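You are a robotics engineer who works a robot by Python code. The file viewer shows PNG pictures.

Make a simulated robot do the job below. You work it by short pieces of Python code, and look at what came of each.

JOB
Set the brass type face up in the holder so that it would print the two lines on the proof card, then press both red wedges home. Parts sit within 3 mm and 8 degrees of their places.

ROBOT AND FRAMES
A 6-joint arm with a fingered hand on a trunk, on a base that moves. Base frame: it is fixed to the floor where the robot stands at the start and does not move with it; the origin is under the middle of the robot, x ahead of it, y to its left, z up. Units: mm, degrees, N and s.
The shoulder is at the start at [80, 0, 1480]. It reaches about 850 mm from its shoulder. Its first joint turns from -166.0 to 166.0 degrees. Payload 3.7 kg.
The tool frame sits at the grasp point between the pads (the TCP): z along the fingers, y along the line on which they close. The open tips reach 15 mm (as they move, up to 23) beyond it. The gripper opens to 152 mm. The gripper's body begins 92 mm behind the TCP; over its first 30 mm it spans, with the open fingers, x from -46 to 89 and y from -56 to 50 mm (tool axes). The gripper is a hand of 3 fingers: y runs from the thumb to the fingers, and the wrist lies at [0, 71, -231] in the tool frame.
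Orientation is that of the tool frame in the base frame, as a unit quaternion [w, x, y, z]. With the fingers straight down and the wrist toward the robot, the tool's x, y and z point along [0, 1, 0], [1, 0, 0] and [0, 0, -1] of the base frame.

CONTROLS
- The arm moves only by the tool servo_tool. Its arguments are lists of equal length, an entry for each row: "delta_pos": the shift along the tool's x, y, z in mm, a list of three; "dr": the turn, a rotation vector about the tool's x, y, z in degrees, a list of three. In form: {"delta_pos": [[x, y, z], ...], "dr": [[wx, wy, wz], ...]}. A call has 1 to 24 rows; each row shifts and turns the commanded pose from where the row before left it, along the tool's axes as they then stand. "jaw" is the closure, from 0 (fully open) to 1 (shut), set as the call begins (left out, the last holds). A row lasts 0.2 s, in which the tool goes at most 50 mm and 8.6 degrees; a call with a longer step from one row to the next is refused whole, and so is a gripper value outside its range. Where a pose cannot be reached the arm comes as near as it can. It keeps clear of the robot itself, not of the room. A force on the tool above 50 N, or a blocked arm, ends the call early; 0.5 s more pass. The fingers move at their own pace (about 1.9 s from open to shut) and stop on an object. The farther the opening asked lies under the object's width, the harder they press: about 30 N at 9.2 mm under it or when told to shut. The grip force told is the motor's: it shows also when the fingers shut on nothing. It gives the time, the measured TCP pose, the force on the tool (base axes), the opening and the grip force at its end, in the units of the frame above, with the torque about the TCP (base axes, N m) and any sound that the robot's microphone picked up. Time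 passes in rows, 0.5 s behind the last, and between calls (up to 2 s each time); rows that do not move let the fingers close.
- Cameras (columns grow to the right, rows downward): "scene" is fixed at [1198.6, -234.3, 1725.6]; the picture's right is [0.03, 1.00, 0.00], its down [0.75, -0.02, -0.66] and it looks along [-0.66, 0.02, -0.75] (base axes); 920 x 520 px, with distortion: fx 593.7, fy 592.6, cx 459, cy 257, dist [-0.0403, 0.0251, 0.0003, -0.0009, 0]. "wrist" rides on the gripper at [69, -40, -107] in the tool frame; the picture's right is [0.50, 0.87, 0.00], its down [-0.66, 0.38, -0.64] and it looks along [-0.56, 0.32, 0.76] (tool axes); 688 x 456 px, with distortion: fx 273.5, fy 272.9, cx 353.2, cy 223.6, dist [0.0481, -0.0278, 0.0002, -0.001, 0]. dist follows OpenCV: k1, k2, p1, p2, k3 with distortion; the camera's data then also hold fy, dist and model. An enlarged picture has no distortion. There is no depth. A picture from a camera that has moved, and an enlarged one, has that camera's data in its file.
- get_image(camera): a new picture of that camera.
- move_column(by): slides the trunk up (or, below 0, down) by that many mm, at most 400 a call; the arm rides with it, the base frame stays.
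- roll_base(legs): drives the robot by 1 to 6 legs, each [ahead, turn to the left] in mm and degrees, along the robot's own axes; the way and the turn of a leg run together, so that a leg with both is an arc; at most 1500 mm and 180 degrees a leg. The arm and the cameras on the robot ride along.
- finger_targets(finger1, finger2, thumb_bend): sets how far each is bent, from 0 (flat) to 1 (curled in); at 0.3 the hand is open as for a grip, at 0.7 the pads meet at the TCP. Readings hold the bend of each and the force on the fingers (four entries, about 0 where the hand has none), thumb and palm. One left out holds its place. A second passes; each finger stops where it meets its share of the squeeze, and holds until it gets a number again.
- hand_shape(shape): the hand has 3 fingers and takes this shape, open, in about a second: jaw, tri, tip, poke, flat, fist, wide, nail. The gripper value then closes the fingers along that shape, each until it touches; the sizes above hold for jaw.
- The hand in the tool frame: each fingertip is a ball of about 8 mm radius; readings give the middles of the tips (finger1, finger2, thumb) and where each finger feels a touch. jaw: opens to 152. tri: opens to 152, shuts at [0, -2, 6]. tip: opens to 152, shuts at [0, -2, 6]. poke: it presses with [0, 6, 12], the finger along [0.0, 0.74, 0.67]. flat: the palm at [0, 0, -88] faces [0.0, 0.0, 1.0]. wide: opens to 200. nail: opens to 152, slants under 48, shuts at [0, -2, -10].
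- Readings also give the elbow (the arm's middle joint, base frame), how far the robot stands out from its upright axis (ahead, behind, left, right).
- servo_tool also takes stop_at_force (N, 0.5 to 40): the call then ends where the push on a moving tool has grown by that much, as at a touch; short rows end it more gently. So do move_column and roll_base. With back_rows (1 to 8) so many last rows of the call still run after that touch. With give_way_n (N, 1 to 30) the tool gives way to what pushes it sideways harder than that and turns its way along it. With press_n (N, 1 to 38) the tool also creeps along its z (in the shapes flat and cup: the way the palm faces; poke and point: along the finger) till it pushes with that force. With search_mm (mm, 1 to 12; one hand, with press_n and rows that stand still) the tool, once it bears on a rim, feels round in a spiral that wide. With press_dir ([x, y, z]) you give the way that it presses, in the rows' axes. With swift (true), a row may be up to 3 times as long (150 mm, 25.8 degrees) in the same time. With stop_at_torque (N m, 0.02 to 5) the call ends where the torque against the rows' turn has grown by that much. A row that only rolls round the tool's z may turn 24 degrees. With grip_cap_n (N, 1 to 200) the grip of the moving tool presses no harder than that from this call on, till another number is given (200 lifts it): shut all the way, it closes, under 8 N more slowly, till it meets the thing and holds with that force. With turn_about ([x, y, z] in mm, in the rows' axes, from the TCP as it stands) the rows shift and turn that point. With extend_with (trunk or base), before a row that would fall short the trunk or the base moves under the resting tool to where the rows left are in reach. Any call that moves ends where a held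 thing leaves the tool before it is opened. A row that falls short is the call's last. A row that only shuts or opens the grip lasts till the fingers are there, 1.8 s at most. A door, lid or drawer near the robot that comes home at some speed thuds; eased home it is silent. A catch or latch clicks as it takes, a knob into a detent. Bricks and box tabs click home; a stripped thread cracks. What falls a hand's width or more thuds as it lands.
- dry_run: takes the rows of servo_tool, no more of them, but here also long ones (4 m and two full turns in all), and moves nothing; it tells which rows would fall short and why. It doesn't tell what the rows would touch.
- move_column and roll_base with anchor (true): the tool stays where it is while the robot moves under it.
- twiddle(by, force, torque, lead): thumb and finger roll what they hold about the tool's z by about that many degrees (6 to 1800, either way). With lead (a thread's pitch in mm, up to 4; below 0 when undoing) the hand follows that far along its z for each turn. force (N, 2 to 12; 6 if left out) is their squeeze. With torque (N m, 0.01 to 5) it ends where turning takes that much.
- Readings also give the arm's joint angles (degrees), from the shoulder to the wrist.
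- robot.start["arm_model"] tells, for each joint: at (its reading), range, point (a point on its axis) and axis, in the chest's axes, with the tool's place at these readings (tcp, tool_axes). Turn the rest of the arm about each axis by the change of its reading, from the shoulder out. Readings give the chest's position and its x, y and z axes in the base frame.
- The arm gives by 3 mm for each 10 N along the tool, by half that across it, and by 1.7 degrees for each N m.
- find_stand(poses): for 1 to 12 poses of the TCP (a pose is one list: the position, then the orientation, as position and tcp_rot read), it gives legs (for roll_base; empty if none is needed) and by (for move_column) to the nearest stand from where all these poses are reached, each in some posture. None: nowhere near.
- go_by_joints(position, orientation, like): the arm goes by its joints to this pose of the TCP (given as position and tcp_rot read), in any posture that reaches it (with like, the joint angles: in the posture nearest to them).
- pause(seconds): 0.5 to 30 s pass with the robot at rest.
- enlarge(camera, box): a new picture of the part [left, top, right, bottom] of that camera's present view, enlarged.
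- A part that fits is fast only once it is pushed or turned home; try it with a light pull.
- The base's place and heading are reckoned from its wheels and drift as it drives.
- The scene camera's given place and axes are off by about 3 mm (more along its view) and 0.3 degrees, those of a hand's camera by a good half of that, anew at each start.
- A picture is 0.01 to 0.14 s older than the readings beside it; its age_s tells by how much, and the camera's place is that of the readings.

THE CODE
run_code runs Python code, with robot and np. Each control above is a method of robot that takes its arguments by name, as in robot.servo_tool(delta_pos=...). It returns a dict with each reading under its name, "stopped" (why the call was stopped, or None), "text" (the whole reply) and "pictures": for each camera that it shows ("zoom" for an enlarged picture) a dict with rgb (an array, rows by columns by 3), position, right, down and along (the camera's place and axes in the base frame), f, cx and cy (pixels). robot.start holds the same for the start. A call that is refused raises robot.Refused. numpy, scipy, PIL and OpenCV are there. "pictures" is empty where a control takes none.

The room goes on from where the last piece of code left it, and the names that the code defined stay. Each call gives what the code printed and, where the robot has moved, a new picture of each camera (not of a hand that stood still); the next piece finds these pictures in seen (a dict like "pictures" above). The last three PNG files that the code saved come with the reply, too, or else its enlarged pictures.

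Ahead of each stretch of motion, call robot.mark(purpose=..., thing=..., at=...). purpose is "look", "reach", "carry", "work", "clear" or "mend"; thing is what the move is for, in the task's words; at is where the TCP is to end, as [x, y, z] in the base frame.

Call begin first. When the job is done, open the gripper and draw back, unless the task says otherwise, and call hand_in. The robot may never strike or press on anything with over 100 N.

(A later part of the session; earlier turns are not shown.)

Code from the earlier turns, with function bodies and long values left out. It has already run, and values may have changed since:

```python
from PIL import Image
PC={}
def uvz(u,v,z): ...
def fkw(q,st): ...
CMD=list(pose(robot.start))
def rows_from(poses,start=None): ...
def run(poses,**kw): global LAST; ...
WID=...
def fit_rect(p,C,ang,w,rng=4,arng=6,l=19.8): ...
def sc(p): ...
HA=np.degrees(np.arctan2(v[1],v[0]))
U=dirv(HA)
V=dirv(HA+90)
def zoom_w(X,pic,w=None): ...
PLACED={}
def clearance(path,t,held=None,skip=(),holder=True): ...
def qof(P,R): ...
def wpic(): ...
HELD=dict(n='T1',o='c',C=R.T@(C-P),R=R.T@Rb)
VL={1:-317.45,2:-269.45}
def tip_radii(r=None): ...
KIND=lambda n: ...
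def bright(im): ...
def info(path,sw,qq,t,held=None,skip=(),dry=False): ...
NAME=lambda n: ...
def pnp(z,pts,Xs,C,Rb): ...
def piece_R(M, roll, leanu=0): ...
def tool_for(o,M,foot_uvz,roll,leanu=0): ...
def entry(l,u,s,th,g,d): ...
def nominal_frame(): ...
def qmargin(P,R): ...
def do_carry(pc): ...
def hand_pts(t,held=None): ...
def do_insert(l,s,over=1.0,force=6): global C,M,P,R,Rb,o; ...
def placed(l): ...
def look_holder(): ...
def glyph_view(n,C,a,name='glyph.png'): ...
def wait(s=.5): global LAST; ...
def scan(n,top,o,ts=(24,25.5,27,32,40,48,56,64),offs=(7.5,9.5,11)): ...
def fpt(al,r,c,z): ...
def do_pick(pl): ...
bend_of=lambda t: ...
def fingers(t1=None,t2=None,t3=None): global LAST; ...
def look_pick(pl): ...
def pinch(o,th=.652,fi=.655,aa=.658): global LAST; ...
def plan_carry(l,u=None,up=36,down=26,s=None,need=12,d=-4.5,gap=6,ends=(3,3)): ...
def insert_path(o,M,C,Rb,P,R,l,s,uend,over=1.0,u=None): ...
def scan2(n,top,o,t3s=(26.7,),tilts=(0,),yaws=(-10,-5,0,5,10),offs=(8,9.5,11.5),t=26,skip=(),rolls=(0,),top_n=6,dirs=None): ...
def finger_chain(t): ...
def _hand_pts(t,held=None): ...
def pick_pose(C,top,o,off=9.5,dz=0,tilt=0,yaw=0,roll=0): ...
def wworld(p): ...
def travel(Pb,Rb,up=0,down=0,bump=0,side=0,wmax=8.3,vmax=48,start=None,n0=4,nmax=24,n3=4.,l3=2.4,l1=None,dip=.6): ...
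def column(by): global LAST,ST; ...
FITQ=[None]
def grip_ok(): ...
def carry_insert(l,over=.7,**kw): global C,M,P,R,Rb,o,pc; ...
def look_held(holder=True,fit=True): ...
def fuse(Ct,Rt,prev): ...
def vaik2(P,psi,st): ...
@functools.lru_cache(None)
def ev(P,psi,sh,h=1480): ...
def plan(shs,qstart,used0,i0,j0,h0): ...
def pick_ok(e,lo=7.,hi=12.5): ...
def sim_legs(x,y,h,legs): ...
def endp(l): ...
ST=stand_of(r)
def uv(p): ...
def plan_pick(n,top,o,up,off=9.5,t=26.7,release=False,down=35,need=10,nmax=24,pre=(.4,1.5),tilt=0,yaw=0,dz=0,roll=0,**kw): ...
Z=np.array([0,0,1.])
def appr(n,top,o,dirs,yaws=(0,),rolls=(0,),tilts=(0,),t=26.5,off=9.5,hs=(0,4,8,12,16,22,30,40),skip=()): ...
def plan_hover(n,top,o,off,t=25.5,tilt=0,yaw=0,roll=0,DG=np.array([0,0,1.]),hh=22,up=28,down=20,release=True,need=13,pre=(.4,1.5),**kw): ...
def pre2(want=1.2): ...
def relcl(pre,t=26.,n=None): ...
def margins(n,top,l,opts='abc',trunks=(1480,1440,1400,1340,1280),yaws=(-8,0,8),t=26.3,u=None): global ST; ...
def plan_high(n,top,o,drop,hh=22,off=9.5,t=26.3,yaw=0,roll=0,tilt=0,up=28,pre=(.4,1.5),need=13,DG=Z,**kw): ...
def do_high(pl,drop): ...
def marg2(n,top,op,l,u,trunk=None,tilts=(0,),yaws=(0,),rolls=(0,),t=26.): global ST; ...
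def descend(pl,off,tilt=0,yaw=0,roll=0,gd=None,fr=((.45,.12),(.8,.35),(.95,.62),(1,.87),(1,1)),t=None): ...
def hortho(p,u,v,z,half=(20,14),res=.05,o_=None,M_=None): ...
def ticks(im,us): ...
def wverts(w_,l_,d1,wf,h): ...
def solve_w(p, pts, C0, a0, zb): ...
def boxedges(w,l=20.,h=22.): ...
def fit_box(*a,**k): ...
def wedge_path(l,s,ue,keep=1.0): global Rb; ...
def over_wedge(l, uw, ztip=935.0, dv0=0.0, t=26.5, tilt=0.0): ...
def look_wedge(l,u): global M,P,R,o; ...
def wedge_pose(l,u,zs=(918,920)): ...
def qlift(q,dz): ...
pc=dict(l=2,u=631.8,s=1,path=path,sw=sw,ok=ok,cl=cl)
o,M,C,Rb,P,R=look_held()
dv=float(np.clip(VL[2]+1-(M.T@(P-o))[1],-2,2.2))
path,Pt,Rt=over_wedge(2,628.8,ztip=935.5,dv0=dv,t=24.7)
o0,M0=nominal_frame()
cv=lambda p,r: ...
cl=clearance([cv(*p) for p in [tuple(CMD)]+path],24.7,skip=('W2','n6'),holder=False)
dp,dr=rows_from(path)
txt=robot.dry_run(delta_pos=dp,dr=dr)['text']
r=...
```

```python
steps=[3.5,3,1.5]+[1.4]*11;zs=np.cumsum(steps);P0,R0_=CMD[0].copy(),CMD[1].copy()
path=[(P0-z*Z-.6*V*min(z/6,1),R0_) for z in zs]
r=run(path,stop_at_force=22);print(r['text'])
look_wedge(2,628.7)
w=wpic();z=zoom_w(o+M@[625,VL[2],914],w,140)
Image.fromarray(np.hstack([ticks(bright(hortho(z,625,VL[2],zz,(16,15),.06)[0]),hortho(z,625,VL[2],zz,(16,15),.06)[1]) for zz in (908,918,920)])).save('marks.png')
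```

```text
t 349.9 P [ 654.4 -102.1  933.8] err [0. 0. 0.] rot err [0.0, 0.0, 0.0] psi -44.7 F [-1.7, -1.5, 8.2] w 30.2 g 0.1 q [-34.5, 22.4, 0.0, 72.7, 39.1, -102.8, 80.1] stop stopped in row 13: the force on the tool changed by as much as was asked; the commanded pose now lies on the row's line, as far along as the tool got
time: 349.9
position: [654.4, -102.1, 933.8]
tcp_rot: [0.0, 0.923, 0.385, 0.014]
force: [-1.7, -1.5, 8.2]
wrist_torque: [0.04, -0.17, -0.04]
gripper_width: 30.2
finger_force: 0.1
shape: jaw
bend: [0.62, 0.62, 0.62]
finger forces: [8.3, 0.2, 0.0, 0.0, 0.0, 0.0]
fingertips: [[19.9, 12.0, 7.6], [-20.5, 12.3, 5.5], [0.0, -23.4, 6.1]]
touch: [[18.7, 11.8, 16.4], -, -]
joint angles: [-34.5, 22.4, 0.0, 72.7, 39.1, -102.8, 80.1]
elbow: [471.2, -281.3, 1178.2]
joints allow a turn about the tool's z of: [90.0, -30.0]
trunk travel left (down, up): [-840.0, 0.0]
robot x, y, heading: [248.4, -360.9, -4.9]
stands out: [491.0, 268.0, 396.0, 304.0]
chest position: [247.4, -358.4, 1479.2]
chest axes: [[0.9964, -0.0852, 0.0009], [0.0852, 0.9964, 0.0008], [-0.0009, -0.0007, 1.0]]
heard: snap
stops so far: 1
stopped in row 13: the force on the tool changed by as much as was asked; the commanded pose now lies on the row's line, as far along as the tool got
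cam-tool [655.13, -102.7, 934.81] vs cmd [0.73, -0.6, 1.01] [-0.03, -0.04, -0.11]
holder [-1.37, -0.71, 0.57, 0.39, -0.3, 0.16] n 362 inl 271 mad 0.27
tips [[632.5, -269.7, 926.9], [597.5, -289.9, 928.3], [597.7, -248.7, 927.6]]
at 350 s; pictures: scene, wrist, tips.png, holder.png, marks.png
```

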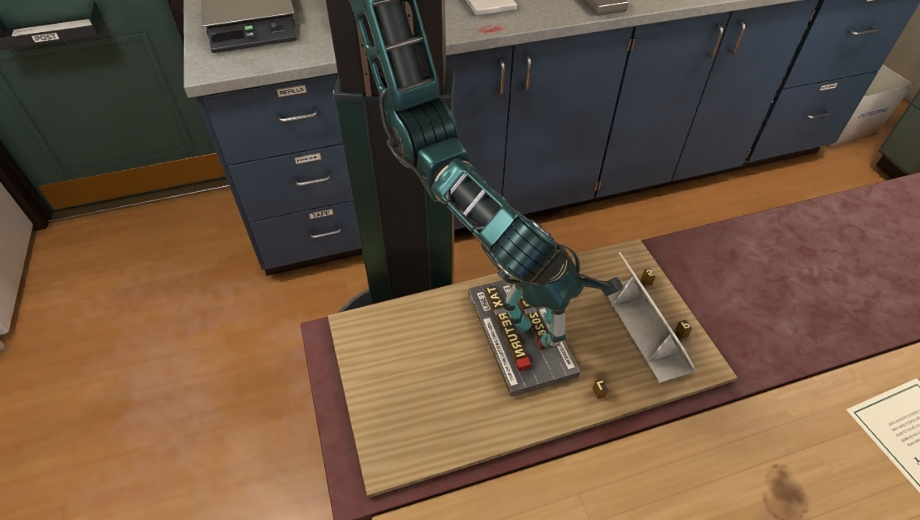

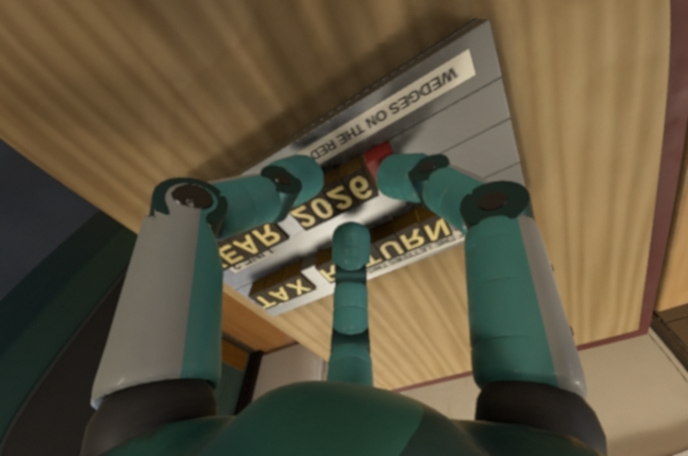

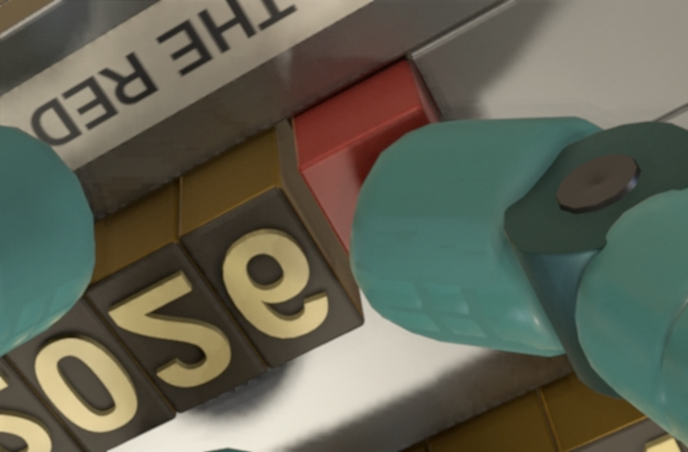

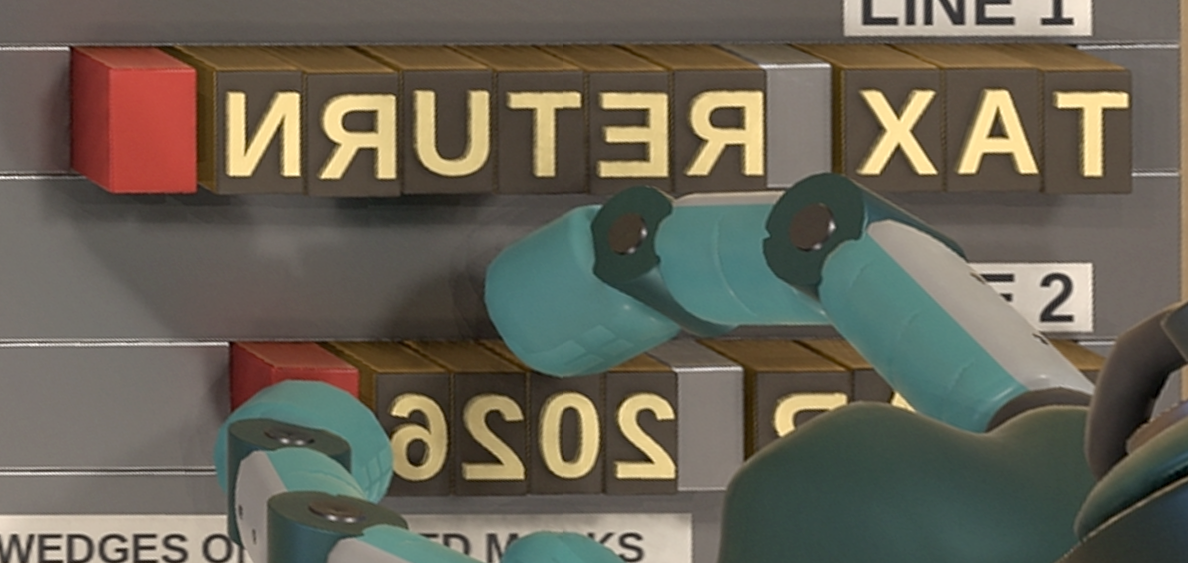

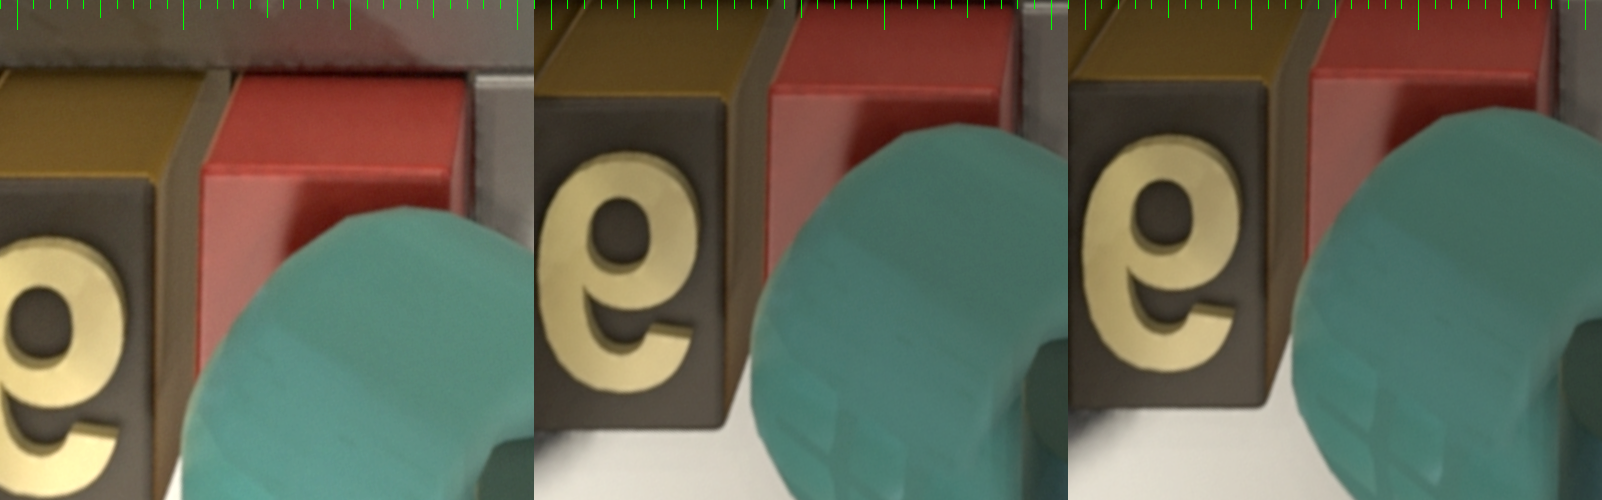

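```python
qa=qof(*CMD);qb=qlift(qa,130*Z-190*V+10*U);Pb,Rb_=fkw(qb,ST);print(qa.round(),qb.round(),Pb.round())
path,sw,qq=travel(Pb,Rb_,up=50,down=0,n0=10,l1=1.5)
ts=[min(84,24.5+8*(k+1)) for k in range(len(path))]
print([clearance([p],t)[0] for p,t in zip(path,ts)]);ok,cl=info(path,sw,qq,30.)
dp,dr=rows_from(path);print(np.linalg.norm(dp,axis=1).round(0),[round(p[2]) for p,_ in path])
if ok and min(clearance([p],t)[0][0] for p,t in zip(path,ts))>=4:
    robot.mark(purpose='clear',thing='type holder',at=Pb.round().tolist())
    r=run(path,swift=sw,jaw=0.);print(r['finger forces'],r.get('heard'));look_holder()
```

```text
[ -34.   22.    0.   73.   39. -103.   80.] [  -6.    7.    0.  120.   43. -112.   78.] [ 717. -282. 1063.]
[(10, 'W2'), (29, 'T2'), (48, 'E1'), (58, 'S1'), (68, 'S1'), (80, 'U'), (92, 'U'), (108, 'U'), (121, 'U'), (125, 'U')]
rows 10 swift False maxrot 6.0 maxtilt 29 q6min -111.5 q7 81.0 78.0 q4min 75.0
10W2 . . . . . . . . .
every row is in reach
[10. 21. 24. 27. 36. 37. 37. 33. 20.  7.] [944, 965, 985, 995, 1007, 1020, 1036, 1050, 1060, 1063]
t 352.4 P [ 717.7 -280.6 1061. ] err [ 0.9  1.2 -2.3] rot err [-0.21, 0.58, 0.1] psi -66.9 F [0.9, 0.3, 0.2] w 150.1 g 0.1 q [-5.7, 7.5, 0.0, 119.4, 42.7, -111.6, 77.8] stop None
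[0.1, 0.0, 0.0, 0.0, 0.0, 0.0] None
at 352 s; pictures: scene, wrist, holder.png
```

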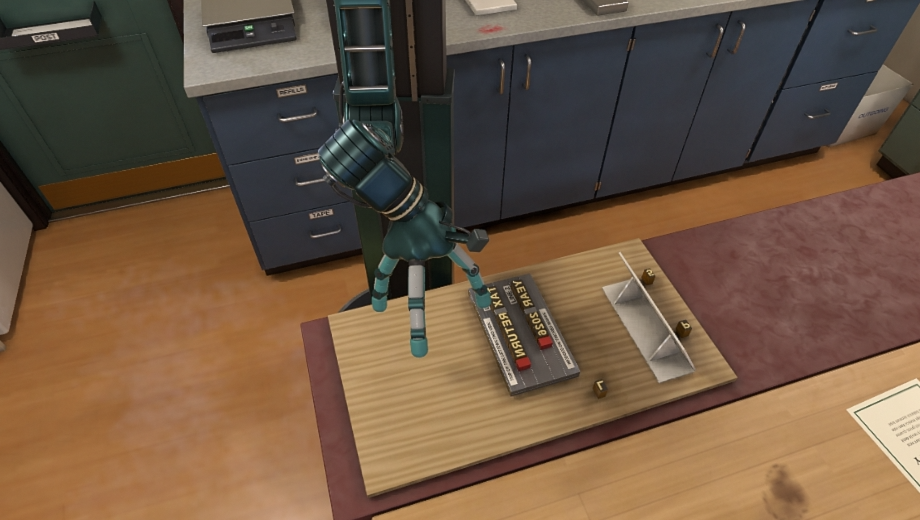

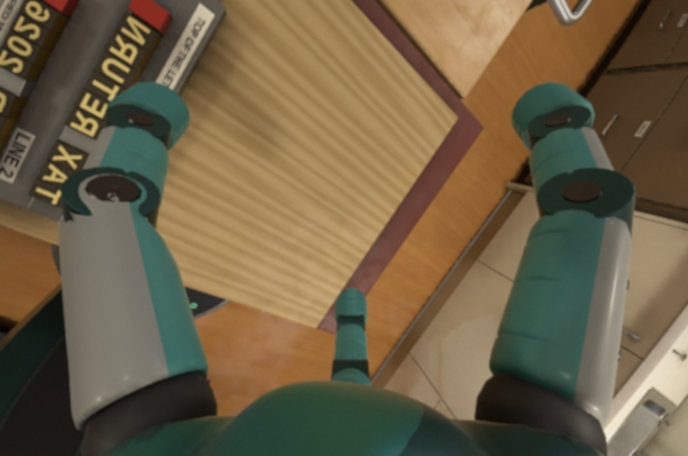

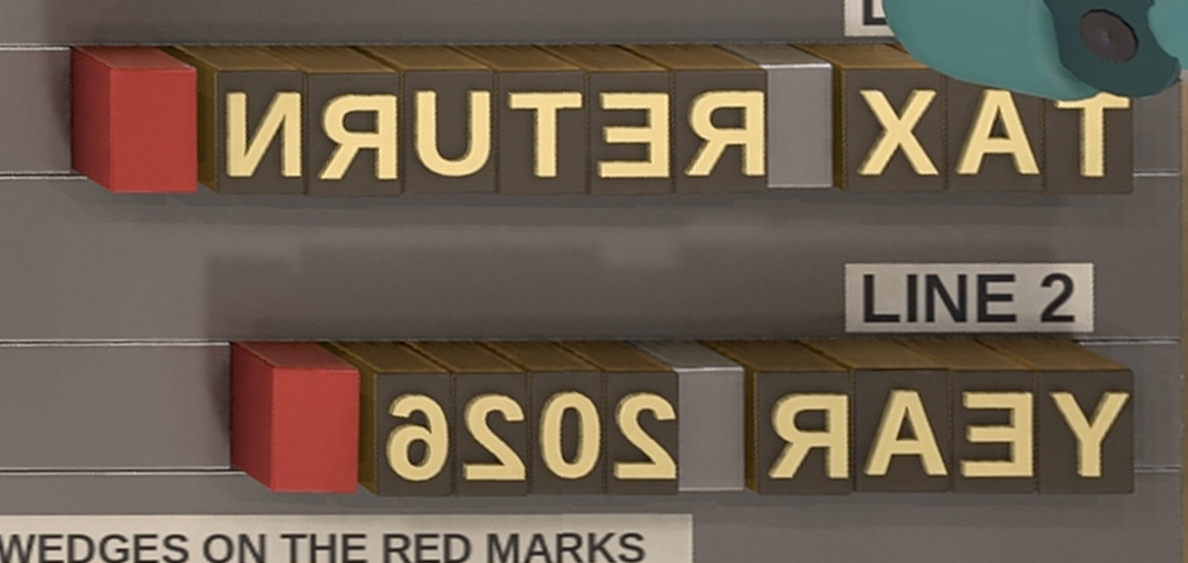

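```python
Image.open('holder.png').transpose(Image.FLIP_LEFT_RIGHT).save('proof.png')
a=robot.start['pictures']['scene']['rgb'];b=robot.get_image(camera='scene')['pictures']['scene']['rgb']
cr=lambda im:np.array(Image.fromarray(im[230:410,455:750]).resize((885,540),Image.BICUBIC))
Image.fromarray(np.hstack([cr(a),cr(b)])).save('cmp.png')
for n in ('n5','L','P'):
    z=sc(robot.enlarge(camera='scene',box={'n5':[611,255,688,298],'L':[562,367,639,410],'P':[646,307,723,350]}[n])['pictures']['zoom'])
    f=fit_rect(z,np.array(PC[n][0]),PC[n][1],WID[n],4,12,20);print(n,(f[0]-PC[n][0]).round(1),round(f[1]-PC[n][1],1))
```

```text
n5 [-1.6 -0.3  0. ] -0.0
L [-0.1 -0.   0. ] 0.6
P [-0.   0.1  0. ] 0.2
at 352 s; pictures: proof.png, cmp.png
```

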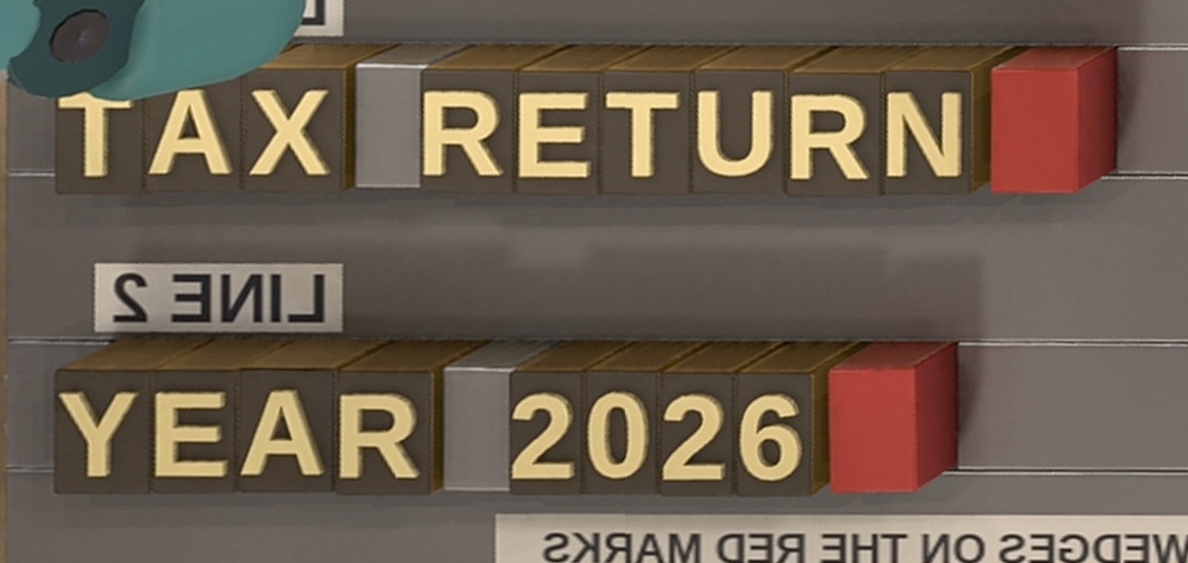

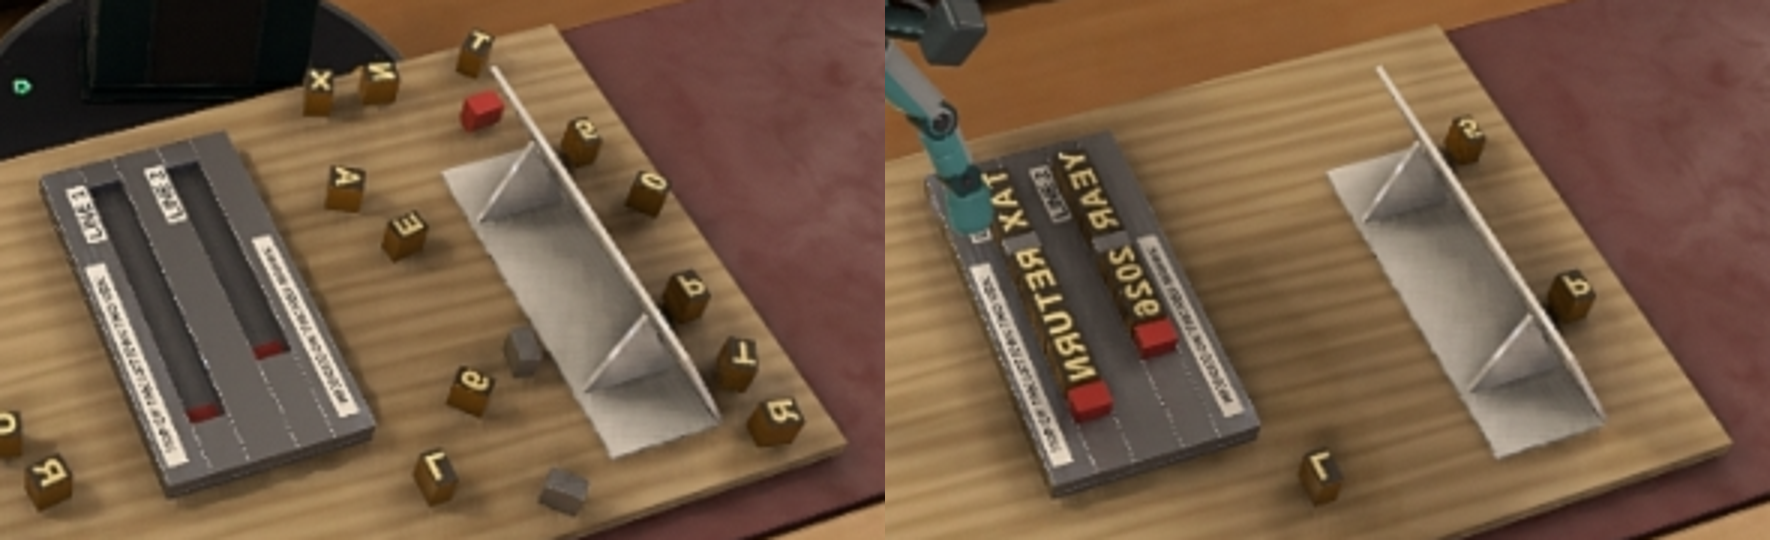

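Request:
hand_in()

```text
Handed in.
```

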